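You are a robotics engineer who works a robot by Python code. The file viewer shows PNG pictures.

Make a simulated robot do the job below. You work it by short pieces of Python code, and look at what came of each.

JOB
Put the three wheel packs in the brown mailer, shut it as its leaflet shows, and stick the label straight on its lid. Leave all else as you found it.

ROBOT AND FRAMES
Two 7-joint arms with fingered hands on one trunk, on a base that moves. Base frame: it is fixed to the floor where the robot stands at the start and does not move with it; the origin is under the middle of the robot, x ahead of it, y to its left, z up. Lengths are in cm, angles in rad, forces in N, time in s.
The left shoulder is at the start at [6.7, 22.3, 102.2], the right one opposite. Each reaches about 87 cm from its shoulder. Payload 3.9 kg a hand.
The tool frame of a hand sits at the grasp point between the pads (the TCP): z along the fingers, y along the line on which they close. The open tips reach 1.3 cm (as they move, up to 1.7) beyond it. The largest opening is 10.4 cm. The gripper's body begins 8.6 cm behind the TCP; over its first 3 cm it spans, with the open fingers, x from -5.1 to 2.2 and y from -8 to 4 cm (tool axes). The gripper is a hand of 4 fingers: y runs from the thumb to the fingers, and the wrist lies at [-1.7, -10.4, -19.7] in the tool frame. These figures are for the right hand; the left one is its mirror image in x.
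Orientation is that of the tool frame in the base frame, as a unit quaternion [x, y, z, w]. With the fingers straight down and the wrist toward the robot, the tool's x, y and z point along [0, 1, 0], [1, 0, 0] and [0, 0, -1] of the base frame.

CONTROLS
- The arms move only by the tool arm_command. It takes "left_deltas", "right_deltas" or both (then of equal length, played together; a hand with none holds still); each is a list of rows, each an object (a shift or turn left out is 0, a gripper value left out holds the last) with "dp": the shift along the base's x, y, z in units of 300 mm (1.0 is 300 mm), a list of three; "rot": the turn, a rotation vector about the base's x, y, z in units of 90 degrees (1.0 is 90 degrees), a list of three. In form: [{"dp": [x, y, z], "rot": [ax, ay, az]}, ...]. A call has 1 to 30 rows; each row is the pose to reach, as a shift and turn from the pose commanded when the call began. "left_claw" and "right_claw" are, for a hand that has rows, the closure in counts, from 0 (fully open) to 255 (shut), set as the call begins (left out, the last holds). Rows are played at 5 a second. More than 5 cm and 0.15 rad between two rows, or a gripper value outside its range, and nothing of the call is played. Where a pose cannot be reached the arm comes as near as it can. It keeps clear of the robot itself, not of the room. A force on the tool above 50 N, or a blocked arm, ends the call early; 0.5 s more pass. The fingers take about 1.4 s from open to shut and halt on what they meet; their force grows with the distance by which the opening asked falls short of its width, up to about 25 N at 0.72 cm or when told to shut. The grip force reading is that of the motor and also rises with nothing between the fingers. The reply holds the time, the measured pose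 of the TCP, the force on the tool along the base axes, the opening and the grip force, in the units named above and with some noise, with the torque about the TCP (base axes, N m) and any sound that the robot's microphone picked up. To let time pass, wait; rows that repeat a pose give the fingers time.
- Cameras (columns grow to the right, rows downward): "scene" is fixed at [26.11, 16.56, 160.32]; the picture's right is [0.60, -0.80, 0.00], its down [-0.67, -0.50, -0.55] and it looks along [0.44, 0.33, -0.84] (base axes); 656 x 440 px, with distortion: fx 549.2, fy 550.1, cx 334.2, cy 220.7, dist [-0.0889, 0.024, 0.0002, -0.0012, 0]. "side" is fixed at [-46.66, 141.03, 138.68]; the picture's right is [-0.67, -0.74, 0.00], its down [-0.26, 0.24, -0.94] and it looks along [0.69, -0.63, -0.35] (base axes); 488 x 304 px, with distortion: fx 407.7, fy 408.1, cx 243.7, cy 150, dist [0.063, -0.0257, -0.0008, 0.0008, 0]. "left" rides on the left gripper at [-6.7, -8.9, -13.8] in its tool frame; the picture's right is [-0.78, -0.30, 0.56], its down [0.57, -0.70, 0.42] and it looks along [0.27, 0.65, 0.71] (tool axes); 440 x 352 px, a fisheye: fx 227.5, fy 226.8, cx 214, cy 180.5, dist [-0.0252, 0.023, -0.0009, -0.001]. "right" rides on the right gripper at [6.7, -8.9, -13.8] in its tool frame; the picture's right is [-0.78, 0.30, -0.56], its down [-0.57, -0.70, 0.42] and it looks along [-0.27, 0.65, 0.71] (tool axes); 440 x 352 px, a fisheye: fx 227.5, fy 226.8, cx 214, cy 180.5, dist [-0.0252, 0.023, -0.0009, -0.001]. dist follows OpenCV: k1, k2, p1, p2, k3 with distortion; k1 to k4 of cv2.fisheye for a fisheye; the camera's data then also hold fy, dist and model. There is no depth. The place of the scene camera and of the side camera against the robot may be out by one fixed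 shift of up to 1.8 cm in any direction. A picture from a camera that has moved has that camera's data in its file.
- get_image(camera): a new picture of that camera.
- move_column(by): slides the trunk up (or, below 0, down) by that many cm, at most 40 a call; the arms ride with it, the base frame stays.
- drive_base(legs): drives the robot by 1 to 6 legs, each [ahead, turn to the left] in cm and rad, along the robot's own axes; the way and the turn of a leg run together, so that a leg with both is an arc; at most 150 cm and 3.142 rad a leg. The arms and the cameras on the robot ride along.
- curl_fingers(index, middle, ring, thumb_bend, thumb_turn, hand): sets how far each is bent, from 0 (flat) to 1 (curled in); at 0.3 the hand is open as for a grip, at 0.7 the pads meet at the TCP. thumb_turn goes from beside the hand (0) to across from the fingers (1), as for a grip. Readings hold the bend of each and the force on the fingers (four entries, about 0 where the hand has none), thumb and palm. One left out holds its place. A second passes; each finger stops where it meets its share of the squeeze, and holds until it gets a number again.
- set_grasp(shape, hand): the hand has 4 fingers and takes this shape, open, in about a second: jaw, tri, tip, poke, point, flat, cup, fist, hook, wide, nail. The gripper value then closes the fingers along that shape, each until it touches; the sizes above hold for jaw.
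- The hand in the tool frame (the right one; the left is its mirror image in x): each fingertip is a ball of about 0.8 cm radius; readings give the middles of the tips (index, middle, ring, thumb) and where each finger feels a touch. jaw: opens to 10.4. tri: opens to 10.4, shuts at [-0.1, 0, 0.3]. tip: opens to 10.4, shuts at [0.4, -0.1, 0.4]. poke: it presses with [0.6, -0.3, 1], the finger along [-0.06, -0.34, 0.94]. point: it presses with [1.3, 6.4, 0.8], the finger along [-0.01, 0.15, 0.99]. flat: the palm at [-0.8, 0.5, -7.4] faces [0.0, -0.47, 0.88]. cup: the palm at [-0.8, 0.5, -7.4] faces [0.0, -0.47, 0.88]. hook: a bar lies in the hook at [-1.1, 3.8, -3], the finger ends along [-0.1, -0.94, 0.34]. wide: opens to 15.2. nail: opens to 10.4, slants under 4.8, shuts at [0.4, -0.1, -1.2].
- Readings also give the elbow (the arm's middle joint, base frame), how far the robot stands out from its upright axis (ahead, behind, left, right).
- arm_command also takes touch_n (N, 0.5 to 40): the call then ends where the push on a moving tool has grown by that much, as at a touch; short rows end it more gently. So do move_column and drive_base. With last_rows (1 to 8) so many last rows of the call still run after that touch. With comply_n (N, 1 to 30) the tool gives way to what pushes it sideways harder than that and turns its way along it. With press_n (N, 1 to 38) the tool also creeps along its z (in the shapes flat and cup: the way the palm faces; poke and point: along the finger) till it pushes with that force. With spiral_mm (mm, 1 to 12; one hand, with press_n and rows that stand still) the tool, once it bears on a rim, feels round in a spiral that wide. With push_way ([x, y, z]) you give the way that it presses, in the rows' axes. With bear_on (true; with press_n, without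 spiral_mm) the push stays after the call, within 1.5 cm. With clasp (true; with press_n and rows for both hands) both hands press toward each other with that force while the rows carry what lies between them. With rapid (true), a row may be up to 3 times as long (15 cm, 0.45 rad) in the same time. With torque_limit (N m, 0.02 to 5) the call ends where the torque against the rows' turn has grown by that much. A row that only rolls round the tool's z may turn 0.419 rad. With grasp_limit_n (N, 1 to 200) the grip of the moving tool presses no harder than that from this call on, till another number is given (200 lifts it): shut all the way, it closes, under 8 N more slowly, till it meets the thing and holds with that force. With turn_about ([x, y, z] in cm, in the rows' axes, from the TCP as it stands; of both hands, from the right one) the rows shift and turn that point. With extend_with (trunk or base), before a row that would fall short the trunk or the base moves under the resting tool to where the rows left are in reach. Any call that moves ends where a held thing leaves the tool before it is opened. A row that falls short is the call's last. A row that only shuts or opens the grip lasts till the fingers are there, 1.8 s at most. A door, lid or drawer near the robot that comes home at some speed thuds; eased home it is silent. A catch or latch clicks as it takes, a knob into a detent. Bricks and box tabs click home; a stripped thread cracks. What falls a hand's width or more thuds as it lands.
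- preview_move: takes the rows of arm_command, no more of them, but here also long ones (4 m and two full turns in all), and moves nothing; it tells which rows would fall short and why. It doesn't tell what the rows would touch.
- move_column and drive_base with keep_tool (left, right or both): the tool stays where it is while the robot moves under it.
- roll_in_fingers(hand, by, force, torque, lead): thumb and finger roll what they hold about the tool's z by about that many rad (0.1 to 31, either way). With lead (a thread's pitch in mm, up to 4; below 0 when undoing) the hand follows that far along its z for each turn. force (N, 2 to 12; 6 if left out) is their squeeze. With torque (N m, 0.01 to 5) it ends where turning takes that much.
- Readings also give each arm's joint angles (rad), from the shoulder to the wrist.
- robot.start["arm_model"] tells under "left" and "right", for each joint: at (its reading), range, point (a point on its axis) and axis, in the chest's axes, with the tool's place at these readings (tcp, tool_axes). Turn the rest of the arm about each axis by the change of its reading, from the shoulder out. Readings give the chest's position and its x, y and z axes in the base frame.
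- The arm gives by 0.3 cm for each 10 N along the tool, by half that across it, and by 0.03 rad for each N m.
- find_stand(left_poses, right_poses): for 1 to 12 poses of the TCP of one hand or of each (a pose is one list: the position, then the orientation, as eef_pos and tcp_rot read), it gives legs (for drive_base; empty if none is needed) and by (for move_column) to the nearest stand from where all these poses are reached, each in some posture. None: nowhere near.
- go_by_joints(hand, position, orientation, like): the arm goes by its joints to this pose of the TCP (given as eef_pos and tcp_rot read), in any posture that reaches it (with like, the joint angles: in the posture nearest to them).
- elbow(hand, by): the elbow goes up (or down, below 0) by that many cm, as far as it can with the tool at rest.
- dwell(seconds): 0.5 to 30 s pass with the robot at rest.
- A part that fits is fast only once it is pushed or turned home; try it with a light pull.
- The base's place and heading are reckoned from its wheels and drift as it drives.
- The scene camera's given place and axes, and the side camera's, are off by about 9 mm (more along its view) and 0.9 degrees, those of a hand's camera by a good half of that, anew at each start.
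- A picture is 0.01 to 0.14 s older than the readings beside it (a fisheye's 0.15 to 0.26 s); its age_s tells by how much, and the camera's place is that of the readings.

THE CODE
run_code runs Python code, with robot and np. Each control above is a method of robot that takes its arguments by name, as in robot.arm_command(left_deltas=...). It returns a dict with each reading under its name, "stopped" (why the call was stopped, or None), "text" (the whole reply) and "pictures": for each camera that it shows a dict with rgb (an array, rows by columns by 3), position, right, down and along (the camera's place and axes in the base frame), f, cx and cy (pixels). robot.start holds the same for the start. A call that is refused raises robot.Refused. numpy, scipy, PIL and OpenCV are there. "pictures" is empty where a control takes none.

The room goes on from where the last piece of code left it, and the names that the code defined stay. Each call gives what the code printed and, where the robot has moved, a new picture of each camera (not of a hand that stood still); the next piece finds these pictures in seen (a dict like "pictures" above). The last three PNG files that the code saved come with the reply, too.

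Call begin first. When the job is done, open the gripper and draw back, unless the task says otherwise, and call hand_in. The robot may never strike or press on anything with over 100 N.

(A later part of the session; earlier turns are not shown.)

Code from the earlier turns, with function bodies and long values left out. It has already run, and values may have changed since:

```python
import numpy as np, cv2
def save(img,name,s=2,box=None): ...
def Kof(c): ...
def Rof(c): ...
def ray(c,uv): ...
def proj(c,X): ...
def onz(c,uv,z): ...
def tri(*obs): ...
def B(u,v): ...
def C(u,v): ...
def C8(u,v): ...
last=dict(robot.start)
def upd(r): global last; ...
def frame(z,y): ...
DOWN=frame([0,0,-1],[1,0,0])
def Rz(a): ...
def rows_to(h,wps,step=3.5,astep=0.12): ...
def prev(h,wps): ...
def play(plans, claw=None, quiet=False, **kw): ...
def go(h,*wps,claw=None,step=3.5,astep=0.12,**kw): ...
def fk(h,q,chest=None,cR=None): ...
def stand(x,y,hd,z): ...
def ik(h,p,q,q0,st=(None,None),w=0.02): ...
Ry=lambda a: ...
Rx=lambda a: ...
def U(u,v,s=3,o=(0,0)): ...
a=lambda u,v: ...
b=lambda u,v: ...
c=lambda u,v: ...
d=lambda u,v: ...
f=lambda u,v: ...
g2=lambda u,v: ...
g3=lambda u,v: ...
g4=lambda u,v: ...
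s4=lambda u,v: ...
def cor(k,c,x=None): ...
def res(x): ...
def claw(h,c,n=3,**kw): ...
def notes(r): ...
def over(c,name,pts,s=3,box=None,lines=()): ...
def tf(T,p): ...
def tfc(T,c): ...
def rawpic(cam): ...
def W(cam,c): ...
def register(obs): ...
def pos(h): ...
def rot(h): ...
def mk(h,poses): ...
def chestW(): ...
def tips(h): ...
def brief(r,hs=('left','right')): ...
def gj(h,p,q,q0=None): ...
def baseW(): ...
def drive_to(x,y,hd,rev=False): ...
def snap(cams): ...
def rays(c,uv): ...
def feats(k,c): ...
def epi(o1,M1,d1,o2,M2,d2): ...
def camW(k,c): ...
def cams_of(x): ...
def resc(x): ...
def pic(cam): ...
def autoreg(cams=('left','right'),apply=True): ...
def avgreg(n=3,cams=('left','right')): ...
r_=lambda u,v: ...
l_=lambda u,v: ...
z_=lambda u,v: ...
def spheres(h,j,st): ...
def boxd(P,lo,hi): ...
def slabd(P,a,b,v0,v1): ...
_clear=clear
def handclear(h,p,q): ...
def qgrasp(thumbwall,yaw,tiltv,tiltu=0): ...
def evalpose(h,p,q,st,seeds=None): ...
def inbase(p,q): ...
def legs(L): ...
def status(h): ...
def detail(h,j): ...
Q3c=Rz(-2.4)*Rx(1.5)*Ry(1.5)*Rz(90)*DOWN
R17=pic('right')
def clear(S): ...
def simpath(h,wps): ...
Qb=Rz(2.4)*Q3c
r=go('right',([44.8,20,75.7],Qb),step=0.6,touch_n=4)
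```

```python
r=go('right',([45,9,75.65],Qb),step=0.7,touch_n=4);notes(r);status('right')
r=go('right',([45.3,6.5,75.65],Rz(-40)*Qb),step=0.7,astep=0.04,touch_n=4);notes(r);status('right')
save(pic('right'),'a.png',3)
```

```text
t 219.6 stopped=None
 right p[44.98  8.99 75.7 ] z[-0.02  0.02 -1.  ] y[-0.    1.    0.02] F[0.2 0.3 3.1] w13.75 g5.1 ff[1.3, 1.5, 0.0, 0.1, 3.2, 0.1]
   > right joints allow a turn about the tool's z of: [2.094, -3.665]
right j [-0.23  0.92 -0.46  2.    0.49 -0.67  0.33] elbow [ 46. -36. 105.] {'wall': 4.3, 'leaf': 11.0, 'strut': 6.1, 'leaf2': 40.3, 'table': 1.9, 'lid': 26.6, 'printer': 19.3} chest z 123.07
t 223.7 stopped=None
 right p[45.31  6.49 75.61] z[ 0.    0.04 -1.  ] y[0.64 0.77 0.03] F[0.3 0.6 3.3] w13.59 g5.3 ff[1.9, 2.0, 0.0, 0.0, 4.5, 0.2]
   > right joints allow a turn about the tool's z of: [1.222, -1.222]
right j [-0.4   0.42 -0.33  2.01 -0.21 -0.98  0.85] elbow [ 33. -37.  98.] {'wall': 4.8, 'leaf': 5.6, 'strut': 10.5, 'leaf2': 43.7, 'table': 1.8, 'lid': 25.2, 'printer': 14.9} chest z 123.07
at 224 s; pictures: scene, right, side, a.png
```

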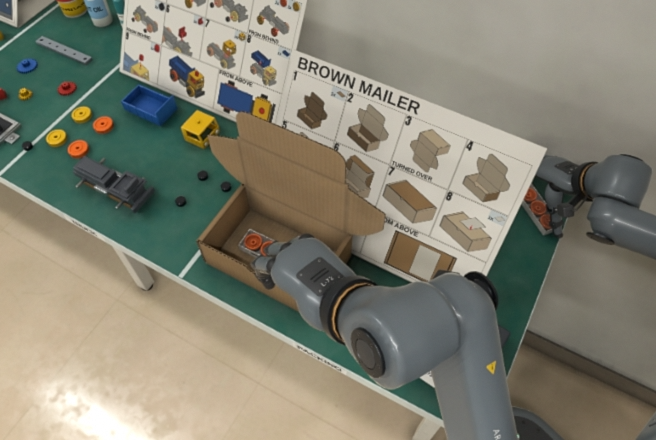

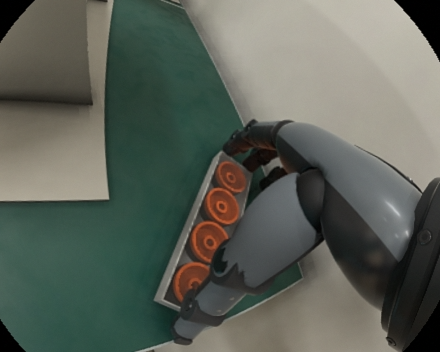

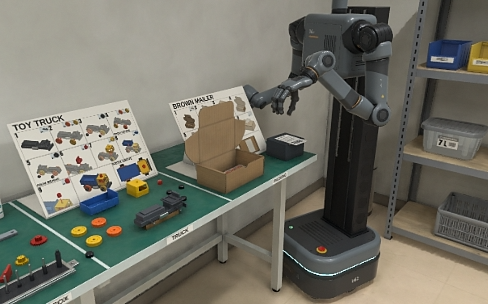

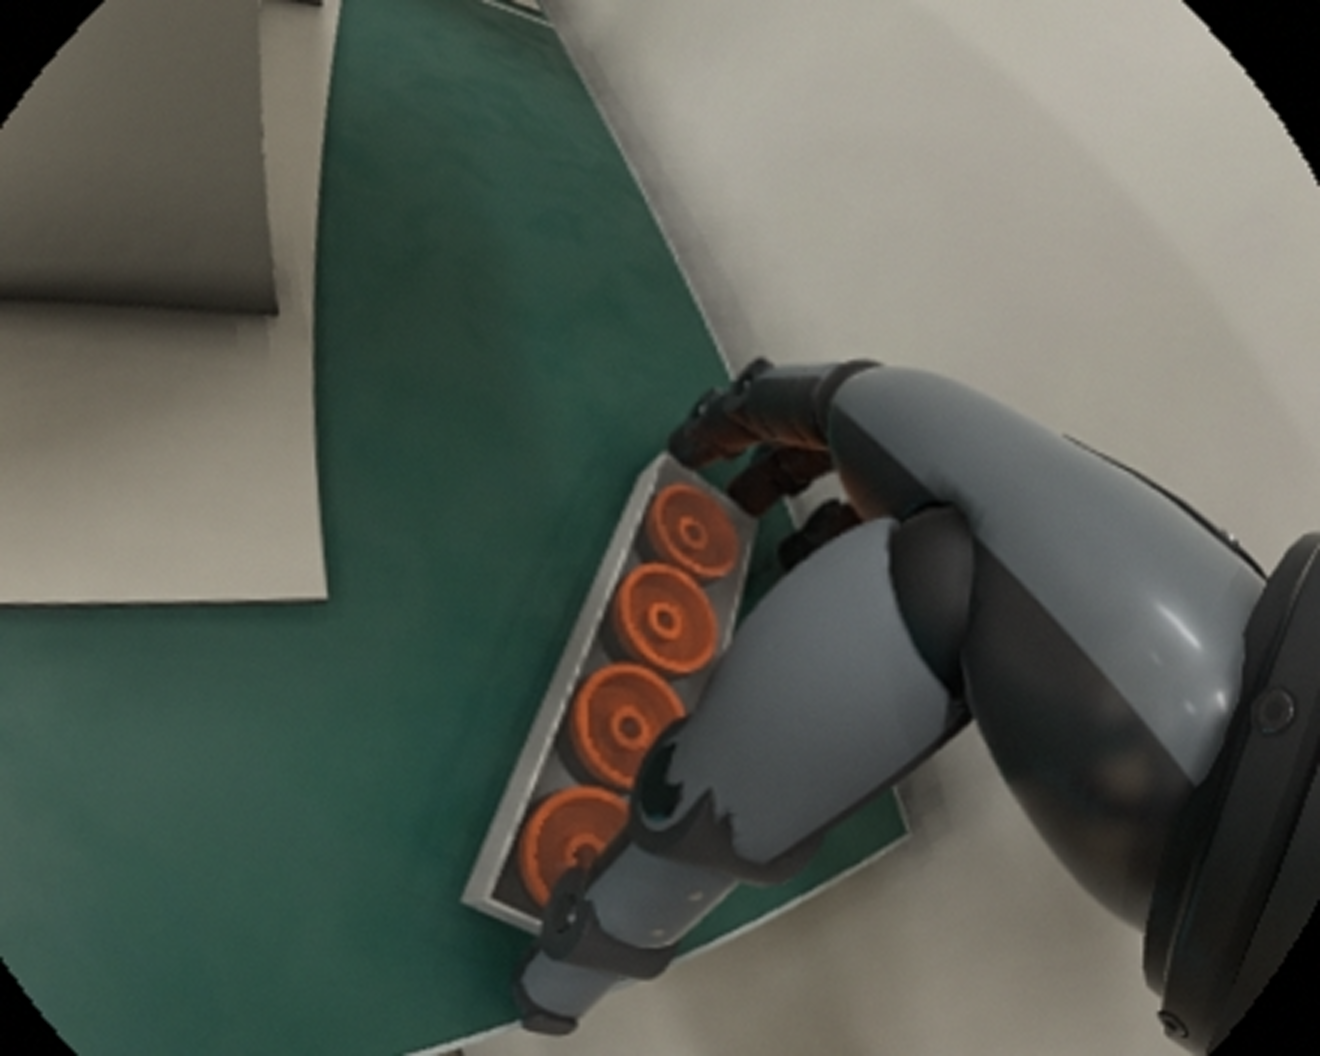

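```python
r=go('right',([45.2,4.5,75.65],Rz(-78)*Qb),step=0.7,astep=0.04,touch_n=4);notes(r);status('right')
r=claw('right',0,n=4);brief(r,['right'])
r=go('right',([45.2,4.2,78],Rz(-78)*Qb),([45,-2,81],Rz(-60)*Qb),([43,-2,83],Rz(0)*Rz(90)*DOWN),step=1.2,astep=0.08);notes(r);status('right')
r=upd(robot.set_grasp(shape='jaw',hand='right'));r=claw('right',110)
R18=pic('right');save(R18,'a.png',3);S18=pic('scene');save(S18,'b.png',6,(480,140,640,290))
```

```text
t 227.8 stopped=stopped in row 17 (right hand): the force on the tool changed by as much as was asked; the commanded pose now lies on the row's line, as far along as the tool got
 right p[45.02  4.61 75.84] z[ 0.02  0.04 -1.  ] y[0.97 0.25 0.02] F[-1.  -0.3  4.7] w13.42 g8.5 ff[3.7, 4.3, 0.0, 0.0, 9.1, 0.1]
  !! right off by 0.29 cm 0.046 rad
   > right joints allow a turn about the tool's z of: [1.047, -1.745]
   > stopped in row 17 (right hand): the force on the tool changed by as much as was asked; the commanded pose now lies on the row's line, as far along as the tool got
right j [-0.35  0.23 -0.36  1.93 -0.55 -1.33  1.38] elbow [ 29. -34.  96.] {'wall': 5.1, 'leaf': 3.0, 'strut': 4.9, 'leaf2': 45.6, 'table': 2.0, 'lid': 20.7, 'printer': 10.4} chest z 123.1
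t 229.9 stopped=None
 right p[45.06  4.64 75.8 ] z[ 0.02  0.04 -1.  ] y[0.97 0.25 0.02] F[-0.6 -1.   0.2] w15.15 g0.0 ff[0.1, 0.0, 0.0, 0.0, 0.0, 0.0]
t 234.7 stopped=None
 right p[43.18 -1.94 82.76] z[ 0.01  0.   -1.  ] y[0.01 1.   0.  ] F[ 0.6  0.1 -0.1] w15.15 g0.0 ff[0.0, 0.0, 0.1, 0.0, 0.0, 0.1]
   > right joints allow a turn about the tool's z of: [2.269, -0.524]
right j [-0.76  1.18 -0.17  2.4   0.38 -0.6   0.51] elbow [ 46. -45. 115.] {'wall': 4.2, 'leaf': 13.1, 'strut': 13.5, 'leaf2': 50.9, 'table': 10.0, 'lid': 31.5, 'printer': 23.2} chest z 123.04
at 237 s; pictures: scene, right, side, a.png, b.png
```

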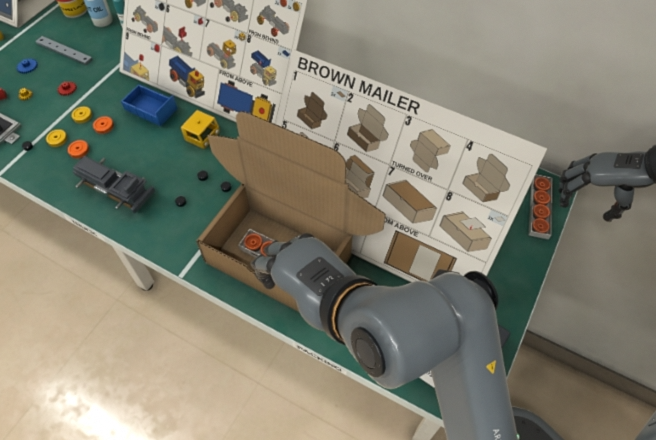

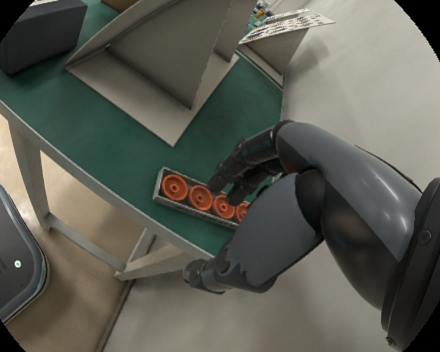

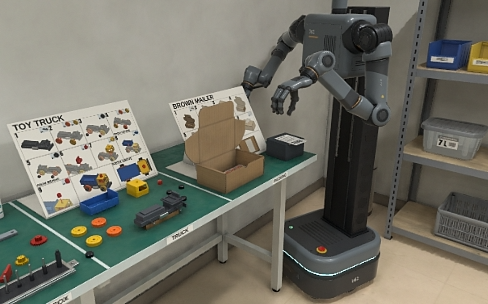

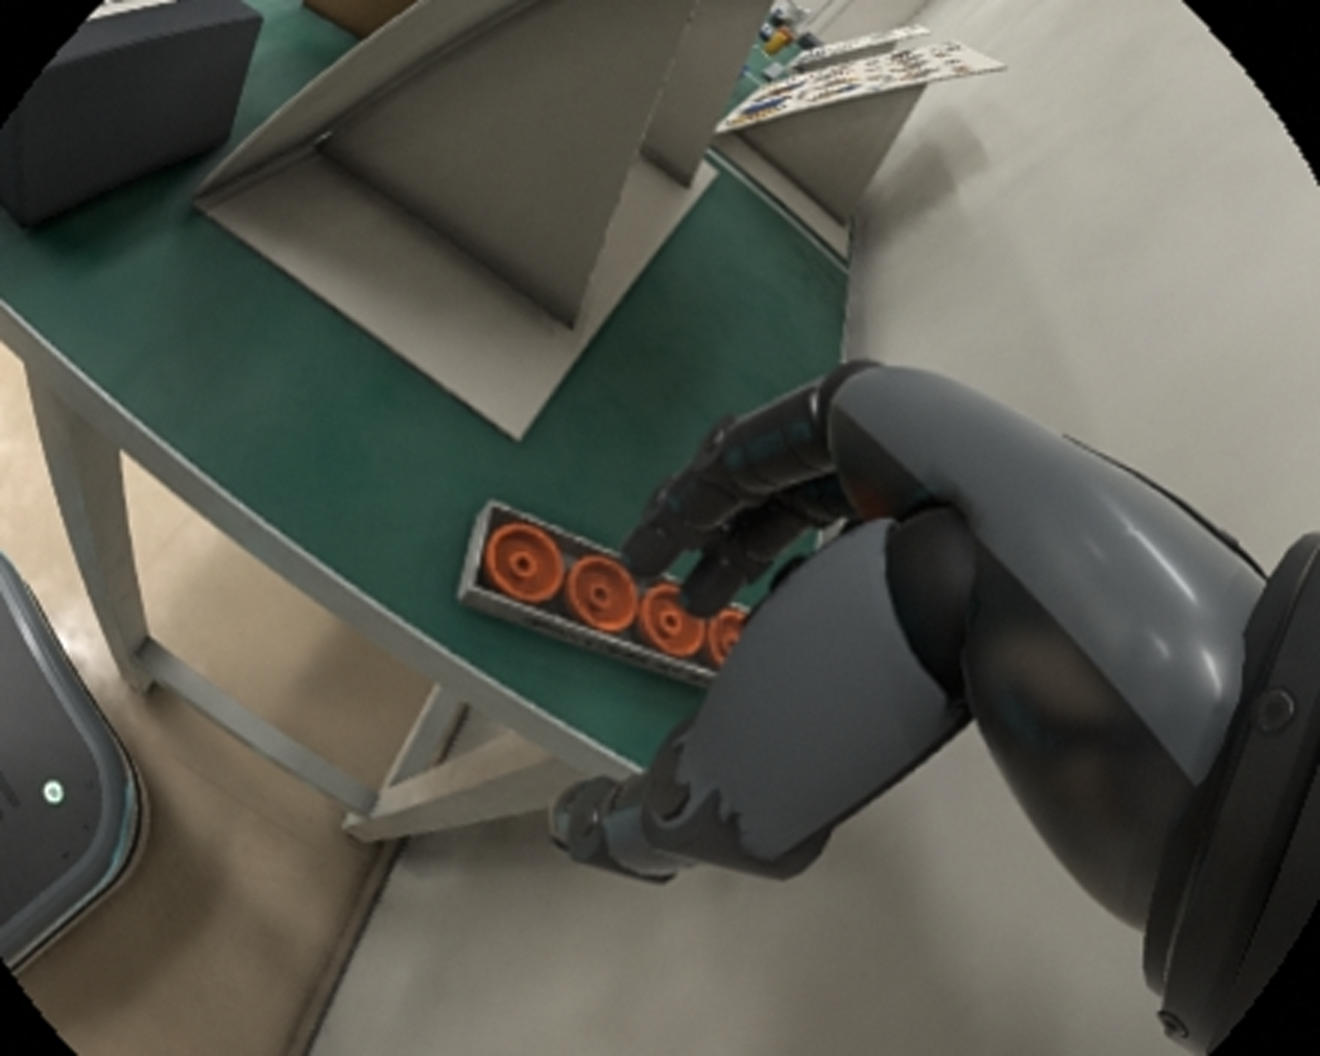

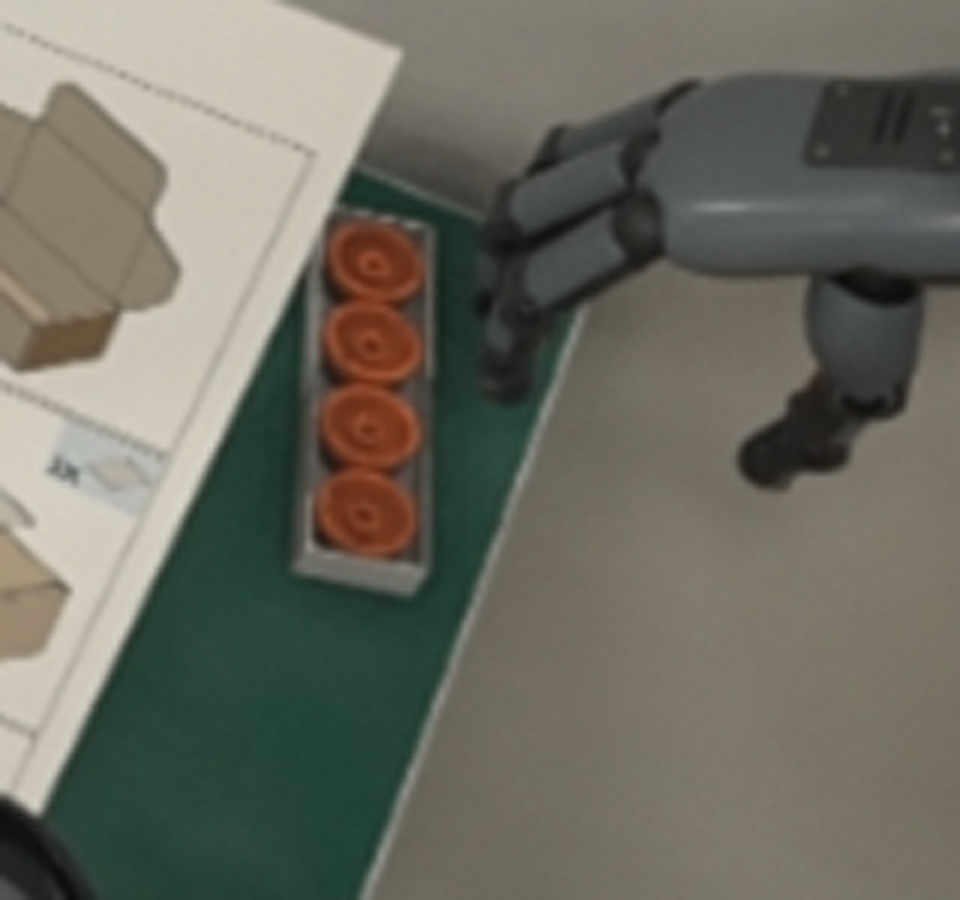

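```python
s_=lambda u,v:(S18,U(u,v,6,(480,140)))
ws=[tri(s_(*p),(R18,U(*q))) for p,q in [((364,515),(522,563)),((367,429),(599,593)),((371,344),(670,620))]];print(ws)
ws=[onz(R18,U(*q),76.2) for q in [(522,563),(599,593),(670,620)]];print(ws)
ax=(ws[2]-ws[0]);ax/=np.linalg.norm(ax);cen=(ws[1]+ws[2])/2;yaw3=np.degrees(np.arctan2(ax[1],ax[0]));print(cen,yaw3)
r=upd(robot.drive_base(legs=[[-10,0]],keep_tool='right'));notes(r);status('right');brief(r,['right'])
r=upd(robot.elbow(hand='right',by=-5));notes(r);status('right')
Q4=Rz(yaw3+90)*DOWN
simpath('right',[(cen-1.2*ax+[0,0,5],Q4),(cen-1.2*ax+[0,0,0.2],Q4)])
```

```text
[(array([40.51,  3.56, 76.28]), [0.0, 0.0]), (array([43.64,  4.41, 76.29]), [0.02, 0.02]), (array([46.82,  5.25, 76.34]), [0.04, 0.04])]
[array([40.52,  3.61, 76.2 ]), array([43.66,  4.46, 76.2 ]), array([46.86,  5.33, 76.2 ])]
[45.26  4.9  76.2 ] 15.198161498041285
right j [-0.28  1.18 -0.37  2.2   0.58 -0.72  0.48] elbow [ 47. -46. 111.] {'wall': 3.7, 'leaf': 13.0, 'strut': 13.5, 'leaf2': 51.0, 'table': 10.0, 'lid': 31.5, 'printer': 23.0} chest z 123.02
t 240.0 stopped=None
 right p[43.19 -1.99 82.88] z[ 0.  0. -1.] y[0.01 1.   0.  ] F[-1.  -0.  -0.9] w5.92 g0.1 ff[0.0, 0.1, 0.0, 0.0, 0.0, 0.0]
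right j [-0.33  0.96 -0.24  2.2   0.61 -0.85  0.27] elbow [ 43. -47. 106.] {'wall': 6.9, 'leaf': 13.0, 'strut': 13.5, 'leaf2': 50.9, 'table': 10.1, 'lid': 31.5, 'printer': 23.1} chest z 123.04
[43.6  1.3 82. ] e0.0 [-0.17  0.99 -0.31  2.08  0.78 -0.84  0.09] [ 45. -44. 106.] {'wall': 5.0, 'leaf': 12.2, 'strut': 10.7}
[44.1  4.6 81.2] e0.0 [-0.    0.98 -0.38  1.95  0.95 -0.84 -0.12] [ 46. -40. 106.] {'wall': 3.1, 'leaf': 12.0, 'strut': 8.1}
[44.1  4.6 76.4] e0.0 [ 0.01  0.91 -0.45  1.83  0.92 -0.77 -0.18] [ 45. -39. 104.] {'wall': 3.1, 'leaf': 12.7, 'strut': 7.2}
at 241 s; pictures: scene, left, side
```

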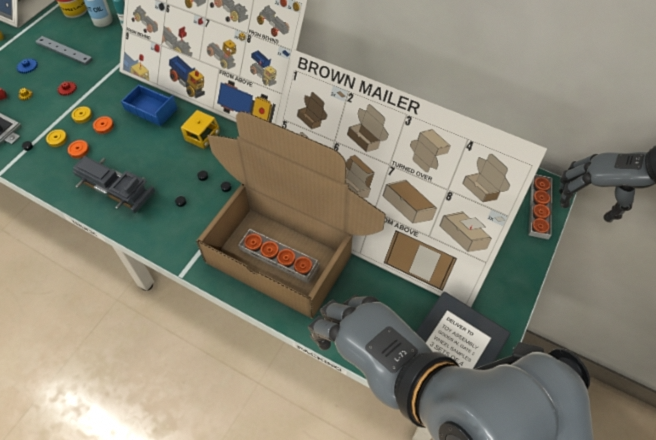

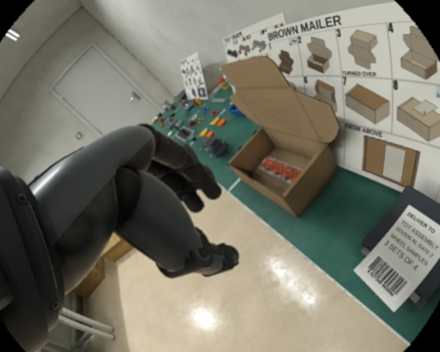

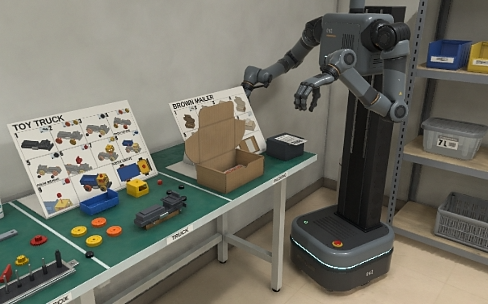

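```python
g=cen-1.1*ax
r=go('right',(g*[1,1,0]+[0,0,81],Q4),step=1.5,astep=0.07,touch_n=4);notes(r);status('right')
R19=pic('right');over(R19,'a.png',{i:p for i,p in enumerate(ws)})
r=go('right',(g*[1,1,0]+[0,0,77.3],Q4),step=0.5,touch_n=2.5);
r=go('right',(g*[1,1,0]+[0,0,76.0],Q4),step=0.15,touch_n=2.5);notes(r);status('right')
```

```text
t 244.2 stopped=None
 right p[44.27  4.69 81.03] z[ 0.    0.01 -1.  ] y[-0.26  0.96  0.01] F[-0.1 -0.5  0.4] w5.92 g0.1 ff[0.0, 0.1, 0.0, 0.0, 0.0, 0.0]
   > right joints allow a turn about the tool's z of: [2.793, -3.142]
right j [ 0.01  1.01 -0.41  1.95  0.96 -0.81 -0.1 ] elbow [ 47. -40. 107.] {'wall': 3.3, 'leaf': 11.9, 'strut': 8.1, 'leaf2': 43.8, 'table': 7.4, 'lid': 27.2, 'printer': 22.5} chest z 123.15
t 246.1 stopped=None
 right p[44.04  4.72 77.3 ] z[-0. -0. -1.] y[-0.26  0.97 -0.  ] F[0.5 0.5 0.1] w5.92 g0.1 ff[0.1, 0.0, 0.0, 0.0, 0.1, 0.1]
t 248.5 stopped=stopped in row 9 (right hand): the force on the tool changed by as much as was asked; the commanded pose now lies on the row's line, as far along as the tool got
 right p[44.1   4.39 76.25] z[-0. -0. -1.] y[-0.26  0.97 -0.  ] F[ 0.2 -0.6  2.4] w5.89 g0.0 ff[0.0, 2.0, 0.1, 0.0, 0.0, 0.0]
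   > right joints allow a turn about the tool's z of: [3.84, -3.142]
   > stopped in row 9 (right hand): the force on the tool changed by as much as was asked; the commanded pose now lies on the row's line, as far along as the tool got
right j [ 0.02  0.94 -0.48  1.83  0.93 -0.74 -0.15] elbow [ 46. -39. 105.] {'wall': 3.1, 'leaf': 13.0, 'strut': 7.4, 'leaf2': 44.2, 'table': 2.7, 'lid': 27.4, 'printer': 22.5} chest z 123.15
at 249 s; pictures: scene, right, side, a.png
```

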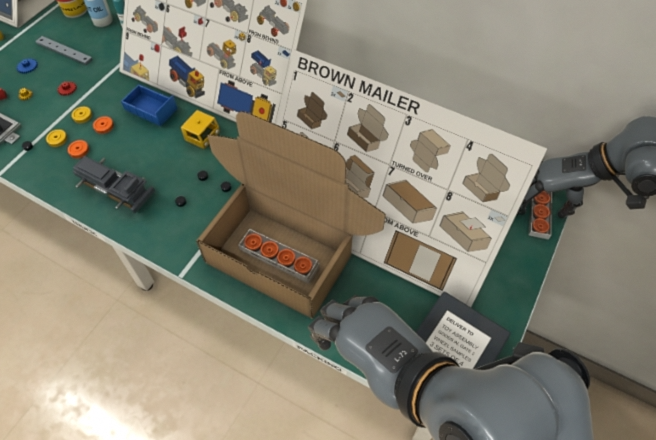

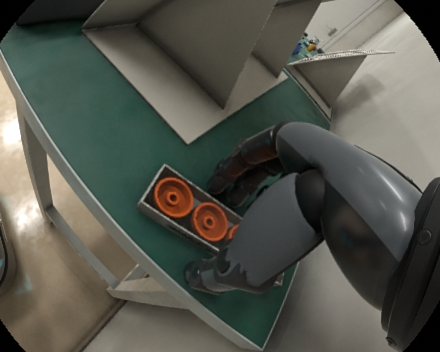

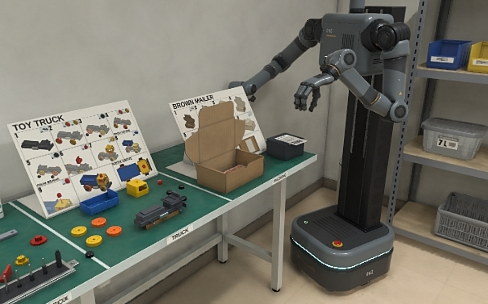

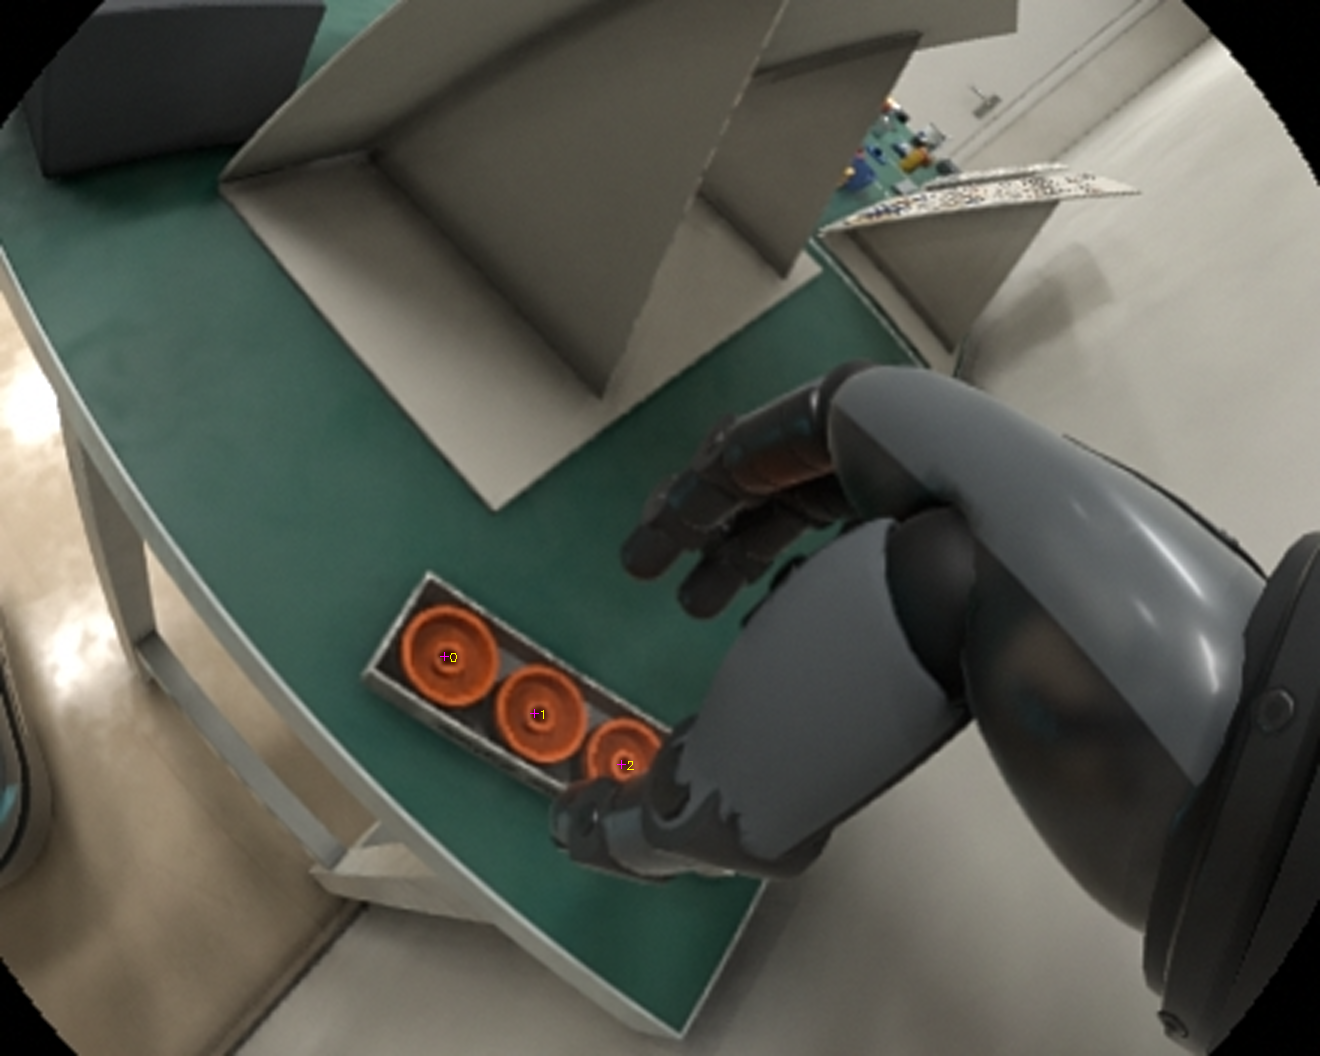

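```python
go('right',(pos('right')*[1,1,0]+[0,0.15,76.38],Q4),quiet=True)
r=claw('right',255,n=5,grasp_limit_n=10);brief(r,['right']);print(r['right_fingertips'])
r=go('right',([44,4.3,79],Q4),step=0.7)
if r['right_gripper_width']>2.8:
    r=go('right',([42,1,85],Rz(95)*DOWN),([38,-2,98],Rz(75)*DOWN),step=1.5,astep=0.06);notes(r);status('right')
save(pic('right'),'a.png',2)
```

```text
t 251.2 stopped=None
 right p[44.22  4.51 76.36] z[ 0.  0. -1.] y[-0.27  0.96  0.  ] F[-0.1 -0.8  0.1] w3.28 g9.5 ff[4.5, 2.9, 1.7, 0.1, 8.9, 0.0]
[[0.86, 2.32, 0.39], [-1.06, 2.29, 0.28], [-3.15, 2.24, 0.13], [-0.09, -2.6, 0.31]]
t 252.5 stopped=None
 right p[43.98  4.29 79.02] z[ 0.  0. -1.] y[-0.26  0.97  0.  ] F[ 0.2  0.1 -0.3] w3.28 g9.6 ff[4.5, 2.6, 2.0, 0.1, 9.2, 0.0]
t 256.9 stopped=None
 right p[37.97 -1.83 98.06] z[-0. -0. -1.] y[ 0.26  0.97 -0.  ] F[0.  0.2 0.5] w3.28 g10.2 ff[4.4, 2.8, 1.2, 0.1, 8.6, 0.0]
   > right joints allow a turn about the tool's z of: [0.873, -4.189]
right j [-0.08  0.01 -0.06  2.51  0.04 -1.78 -0.04] elbow [ 24. -34.  94.] {'wall': 13.4, 'leaf': 5.6, 'strut': 13.9, 'leaf2': 52.3, 'table': 25.2, 'lid': 28.7, 'printer': 26.0} chest z 123.15
at 257 s; pictures: scene, right, side, a.png
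```

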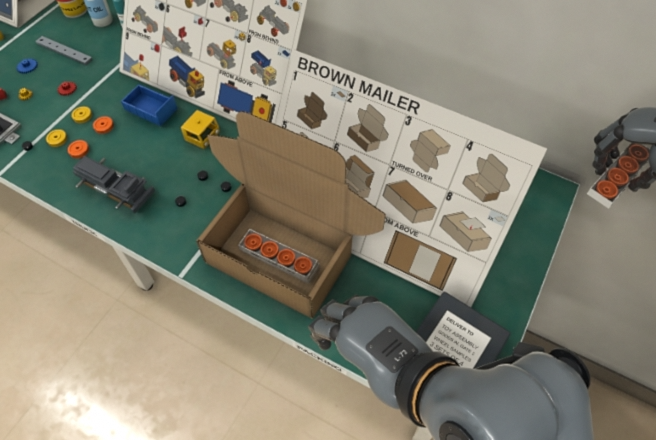

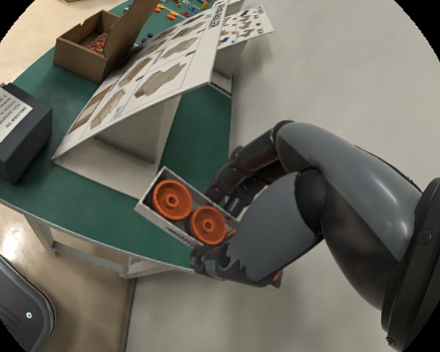

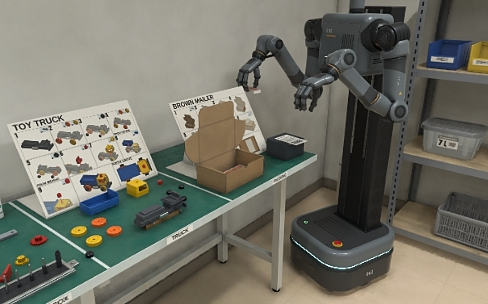

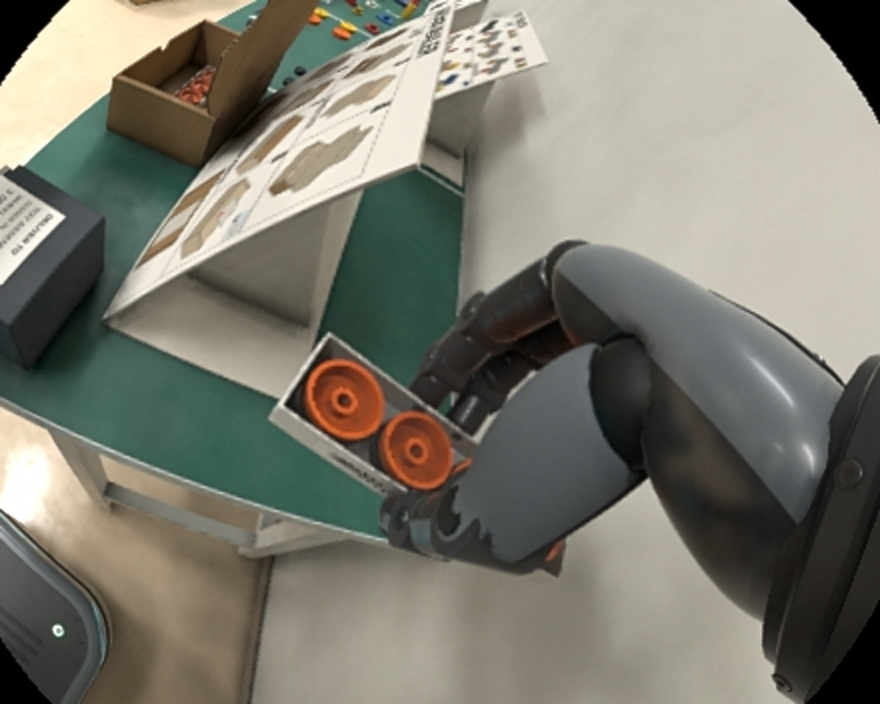

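```python
r=upd(robot.move_column(by=14));print(baseW(),r['stands out'])
x,y,hd=baseW()
legs([[0,155-hd],[40,0]])
x,y,hd=baseW()
a_=np.degrees(np.arctan2(42.3-y,-38-x));d_=np.hypot(42.3-y,-38-x)
legs([[0,a_-hd]]);x,y,hd=baseW();print(a_,hd,d_)
legs([[d_,0]]);x,y,hd=baseW()
legs([[0,-hd]])
autoreg();brief(last)
```

```text
(np.float64(-0.4147837078047729), np.float64(-33.25163661249341), np.float64(69.98736448432766)) [53.8, 23.5, 32.9, 31.3]
None [-36.3 -17.  155.1]
None [-36.5 -16.5  92.5]
91.61060713480398 92.50460583296902 59.27582135119761
None [-39.   42.1  91.9]
None [-38.6  42.5  -2.5]
autoreg [ -7.27 -50.9    0.67] inliers 674 of 801 rms 0.27
base [-38.57  42.49  -2.49] -> [-37.82  43.33  -0.85]
t 276.2 stopped=None
 left p[ 10.55  63.79 114.05] z[ 0.26 -0.   -0.97] y[ 0.97 -0.02  0.26] F[ 0.1 -0.5 -0.4] w4.16 g0.1 ff[0.0, 0.0, 0.1, 0.0, 0.1, 0.1]
 right p[  4.1   17.32 112.2 ] z[-0.  0. -1.] y[ 1.    0.07 -0.  ] F[-0.1 -0.3 -0.7] w3.27 g9.9 ff[4.1, 3.2, 0.8, 0.0, 8.1, 0.0]
at 276 s; pictures: scene, right, left, side
```

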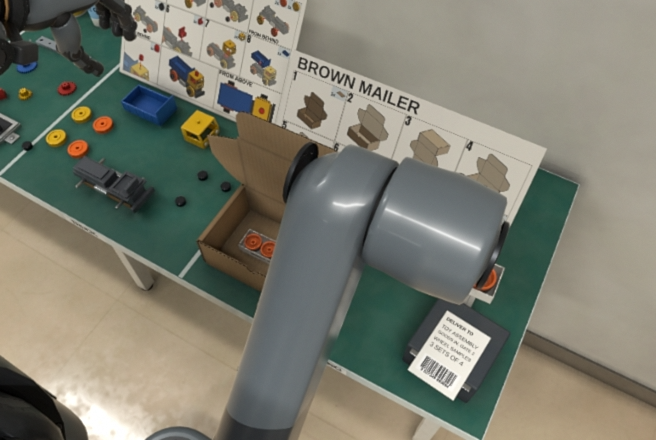

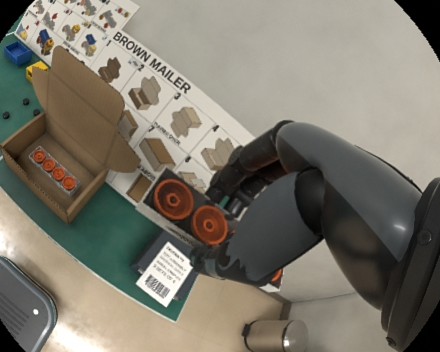

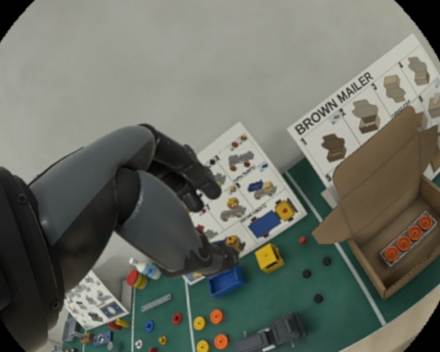

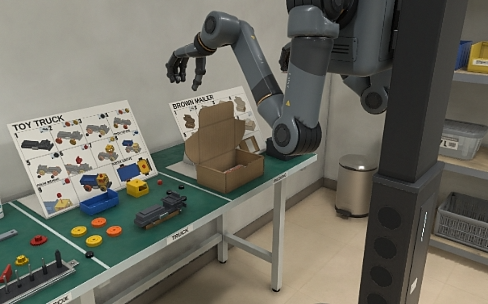

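```python
r=upd(robot.move_column(by=-9))
r=go('left',([5,68,100],DOWN));notes(r)
r=go('right',([5,28,97],DOWN),([8,43,89],DOWN),step=2);notes(r);status('right')
autoreg()
R20=pic('right');L20=pic('left');save(R20,'a.png',3);save(L20,'b.png',6,(260,40,440,230))
```

```text
t 278.9 stopped=None
 left p[  4.92  68.24 100.18] z[ 0. -0. -1.] y[ 1.   -0.01  0.  ] F[-0.3  1.   0.4] w4.16 g0.0 ff[0.0, 0.0, 0.1, 0.0, 0.0, 0.0]
   > left joints allow a turn about the tool's z of: [4.189, -1.222]
t 283.2 stopped=None
 right p[ 7.86 42.94 88.86] z[ 0.  0. -1.] y[1. 0. 0.] F[ 0.3  0.1 -0.1] w3.26 g9.8 ff[4.1, 3.2, 0.7, 0.0, 8.1, 0.1]
   > right joints allow a turn about the tool's z of: [0.698, -4.538]
right j [ 0.12  0.2  -0.9   1.93 -0.3  -1.45  0.94] elbow [-26.  17.  99.] {'wall': 42.8, 'leaf': 11.8, 'strut': 17.1, 'leaf2': 30.4, 'table': 15.2, 'lid': 3.6, 'printer': 23.2} chest z 127.98
autoreg [ -7.5  -51.15   0.74] inliers 390 of 458 rms 0.25
base [-37.82  43.33  -0.85] -> [-37.89  43.34  -1.08]
at 283 s; pictures: scene, right, left, side, a.png, b.png
```

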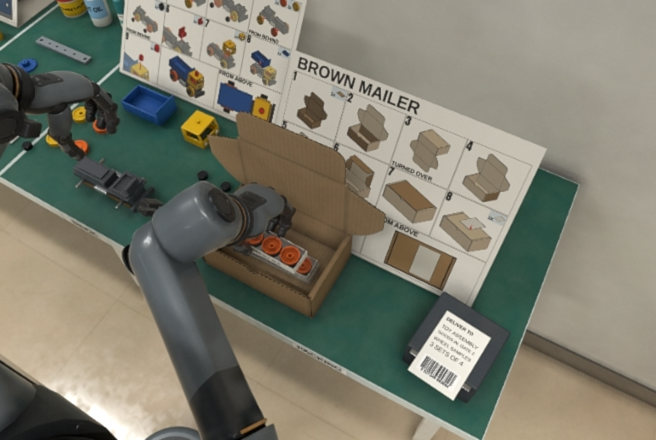

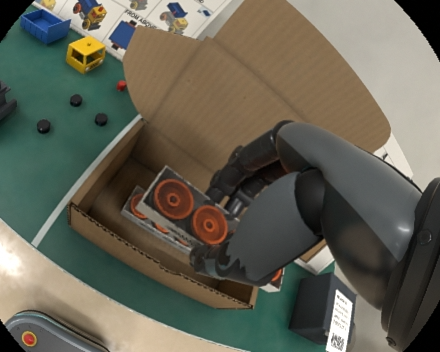

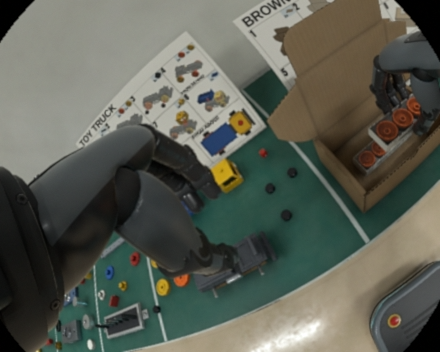

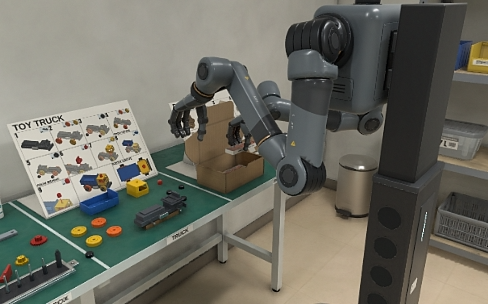

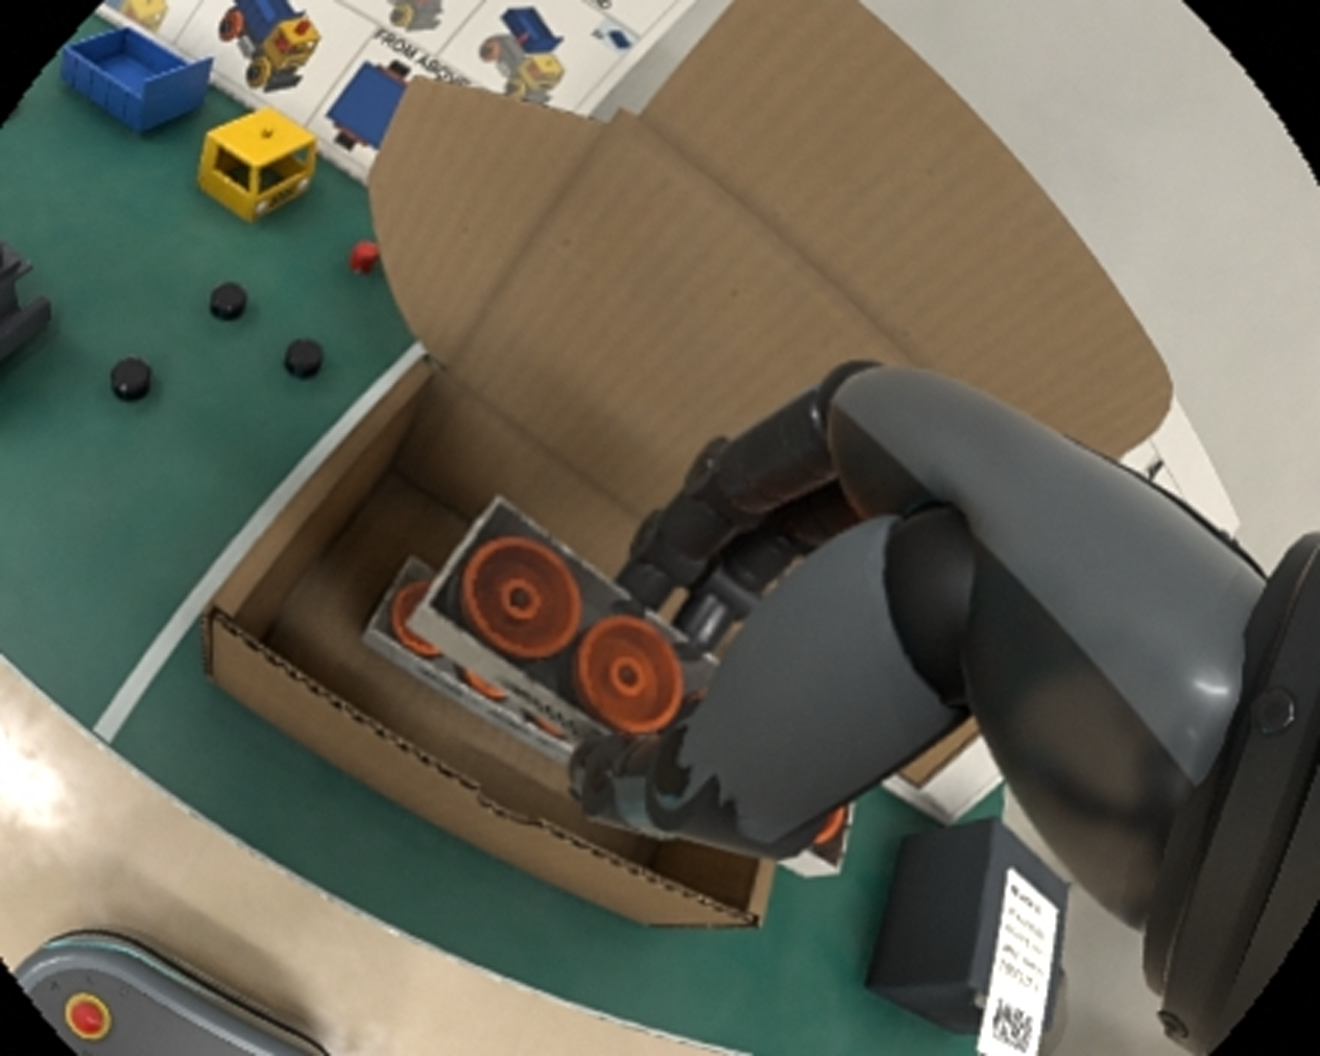

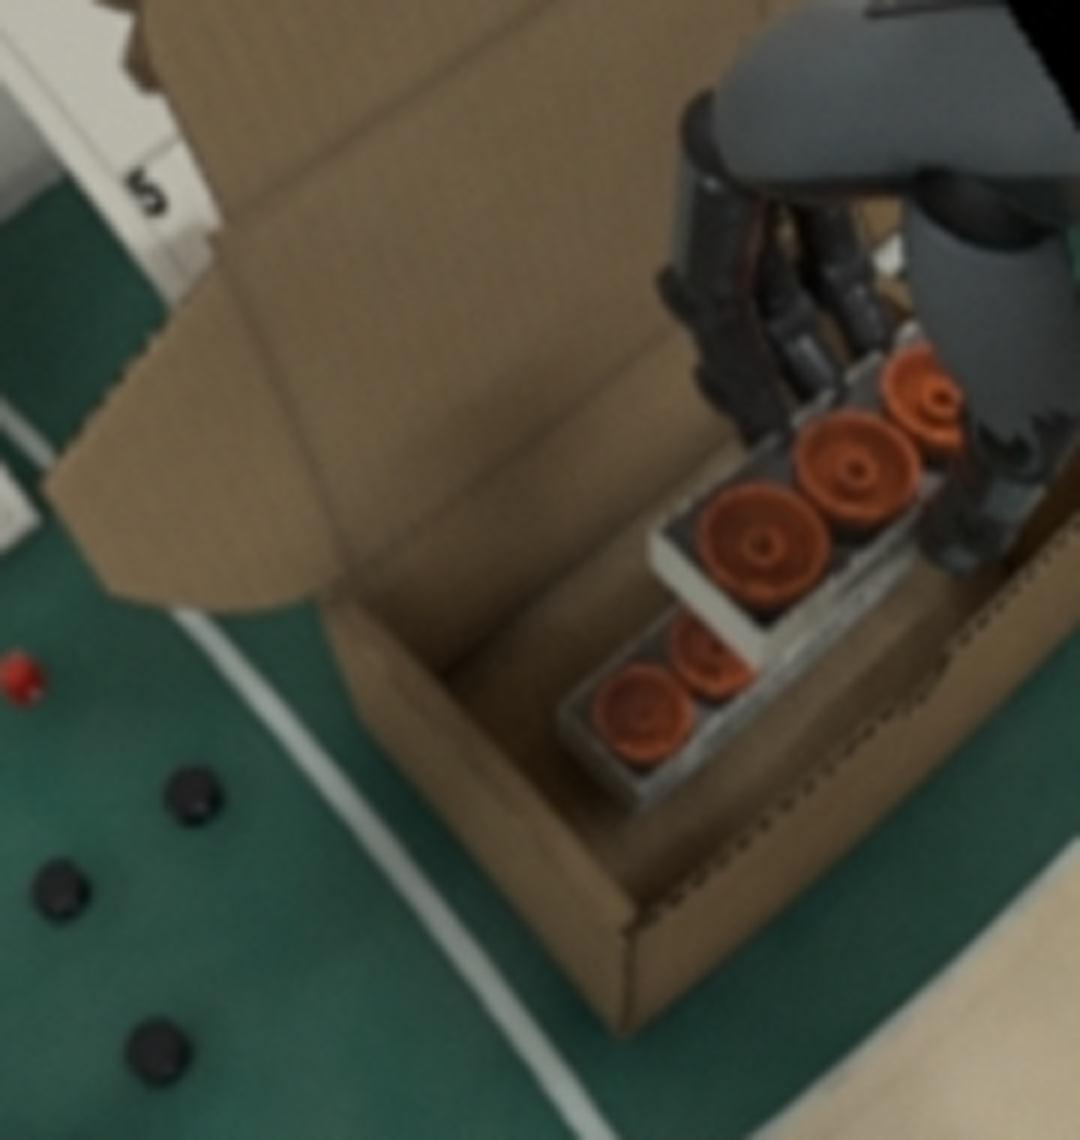

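```python
l_=lambda u,v:(L20,U(u,v,6,(260,40)))
w1=tri((R20,U(519,597)),l_(762,544));w2=tri((R20,U(627,674)),l_(856,469));print(w1,w2,pos('right'))
w1,w2=w1[0],w2[0];off=w2+(w2-w1)/2-pos('right');print(off,np.degrees(np.arctan2(*(w1-w2)[:2])))
print('pack2 wheel',onz(*l_(642,712),78.2), 'FLt',tri((R20,U(203,617)),l_(630,930)))
tgt=np.array([11.5,42.0,0])-off*[1,1,0];print(tgt)
r=go('right',(tgt+[-0.2,0,84],DOWN),step=1.2);notes(r)
r=go('right',(tgt+[0,0,81],DOWN),step=.5,touch_n=2);notes(r)
r=go('right',(tgt+[0,0,79.2],DOWN),step=.15,touch_n=2);notes(r)
save(pic('right'),'a.png',3);save(pic('left'),'b.png',6,(260,40,440,230))
```

```text
(array([ 7.81, 46.41, 88.78]), [0.09, 0.09]) (array([ 7.6 , 43.19, 88.87]), [0.1, 0.1]) [ 7.78 42.77 88.86]
[-0.28 -1.19  0.05] 3.583627786385647
pack2 wheel [11.3  47.28 78.2 ] FLt (array([ 4.95, 53.17, 82.8 ]), [0.07, 0.07])
[11.78 43.19  0.  ]
t 285.0 stopped=None
 right p[11.83 43.04 83.98] z[-0. -0. -1.] y[ 1. -0. -0.] F[-0.5  0.5 -0.3] w3.26 g9.7 ff[4.0, 3.3, 0.8, 0.0, 8.1, 0.0]
   > right joints allow a turn about the tool's z of: [0.698, -4.189]
t 286.7 stopped=None
 right p[11.62 43.51 81.06] z[-0.  0. -1.] y[ 1. -0. -0.] F[0.  0.2 0.4] w3.26 g9.8 ff[4.0, 3.3, 0.8, 0.1, 8.1, 0.0]
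   > right joints allow a turn about the tool's z of: [0.698, -4.014]
t 290.1 stopped=stopped in row 13 (right hand): the force on the tool changed by as much as was asked; the commanded pose now lies on the row's line, as far along as the tool got
 right p[11.93 42.96 79.39] z[-0. -0. -1.] y[ 1. -0. -0.] F[ 1.   0.1 -0.3] w3.26 g9.9 ff[4.2, 3.1, 0.9, 0.0, 8.1, 0.1]
   > right joints allow a turn about the tool's z of: [0.698, -2.967]
   > stopped in row 13 (right hand): the force on the tool changed by as much as was asked; the commanded pose now lies on the row's line, as far along as the tool got
at 290 s; pictures: scene, right, side, a.png, b.png
```

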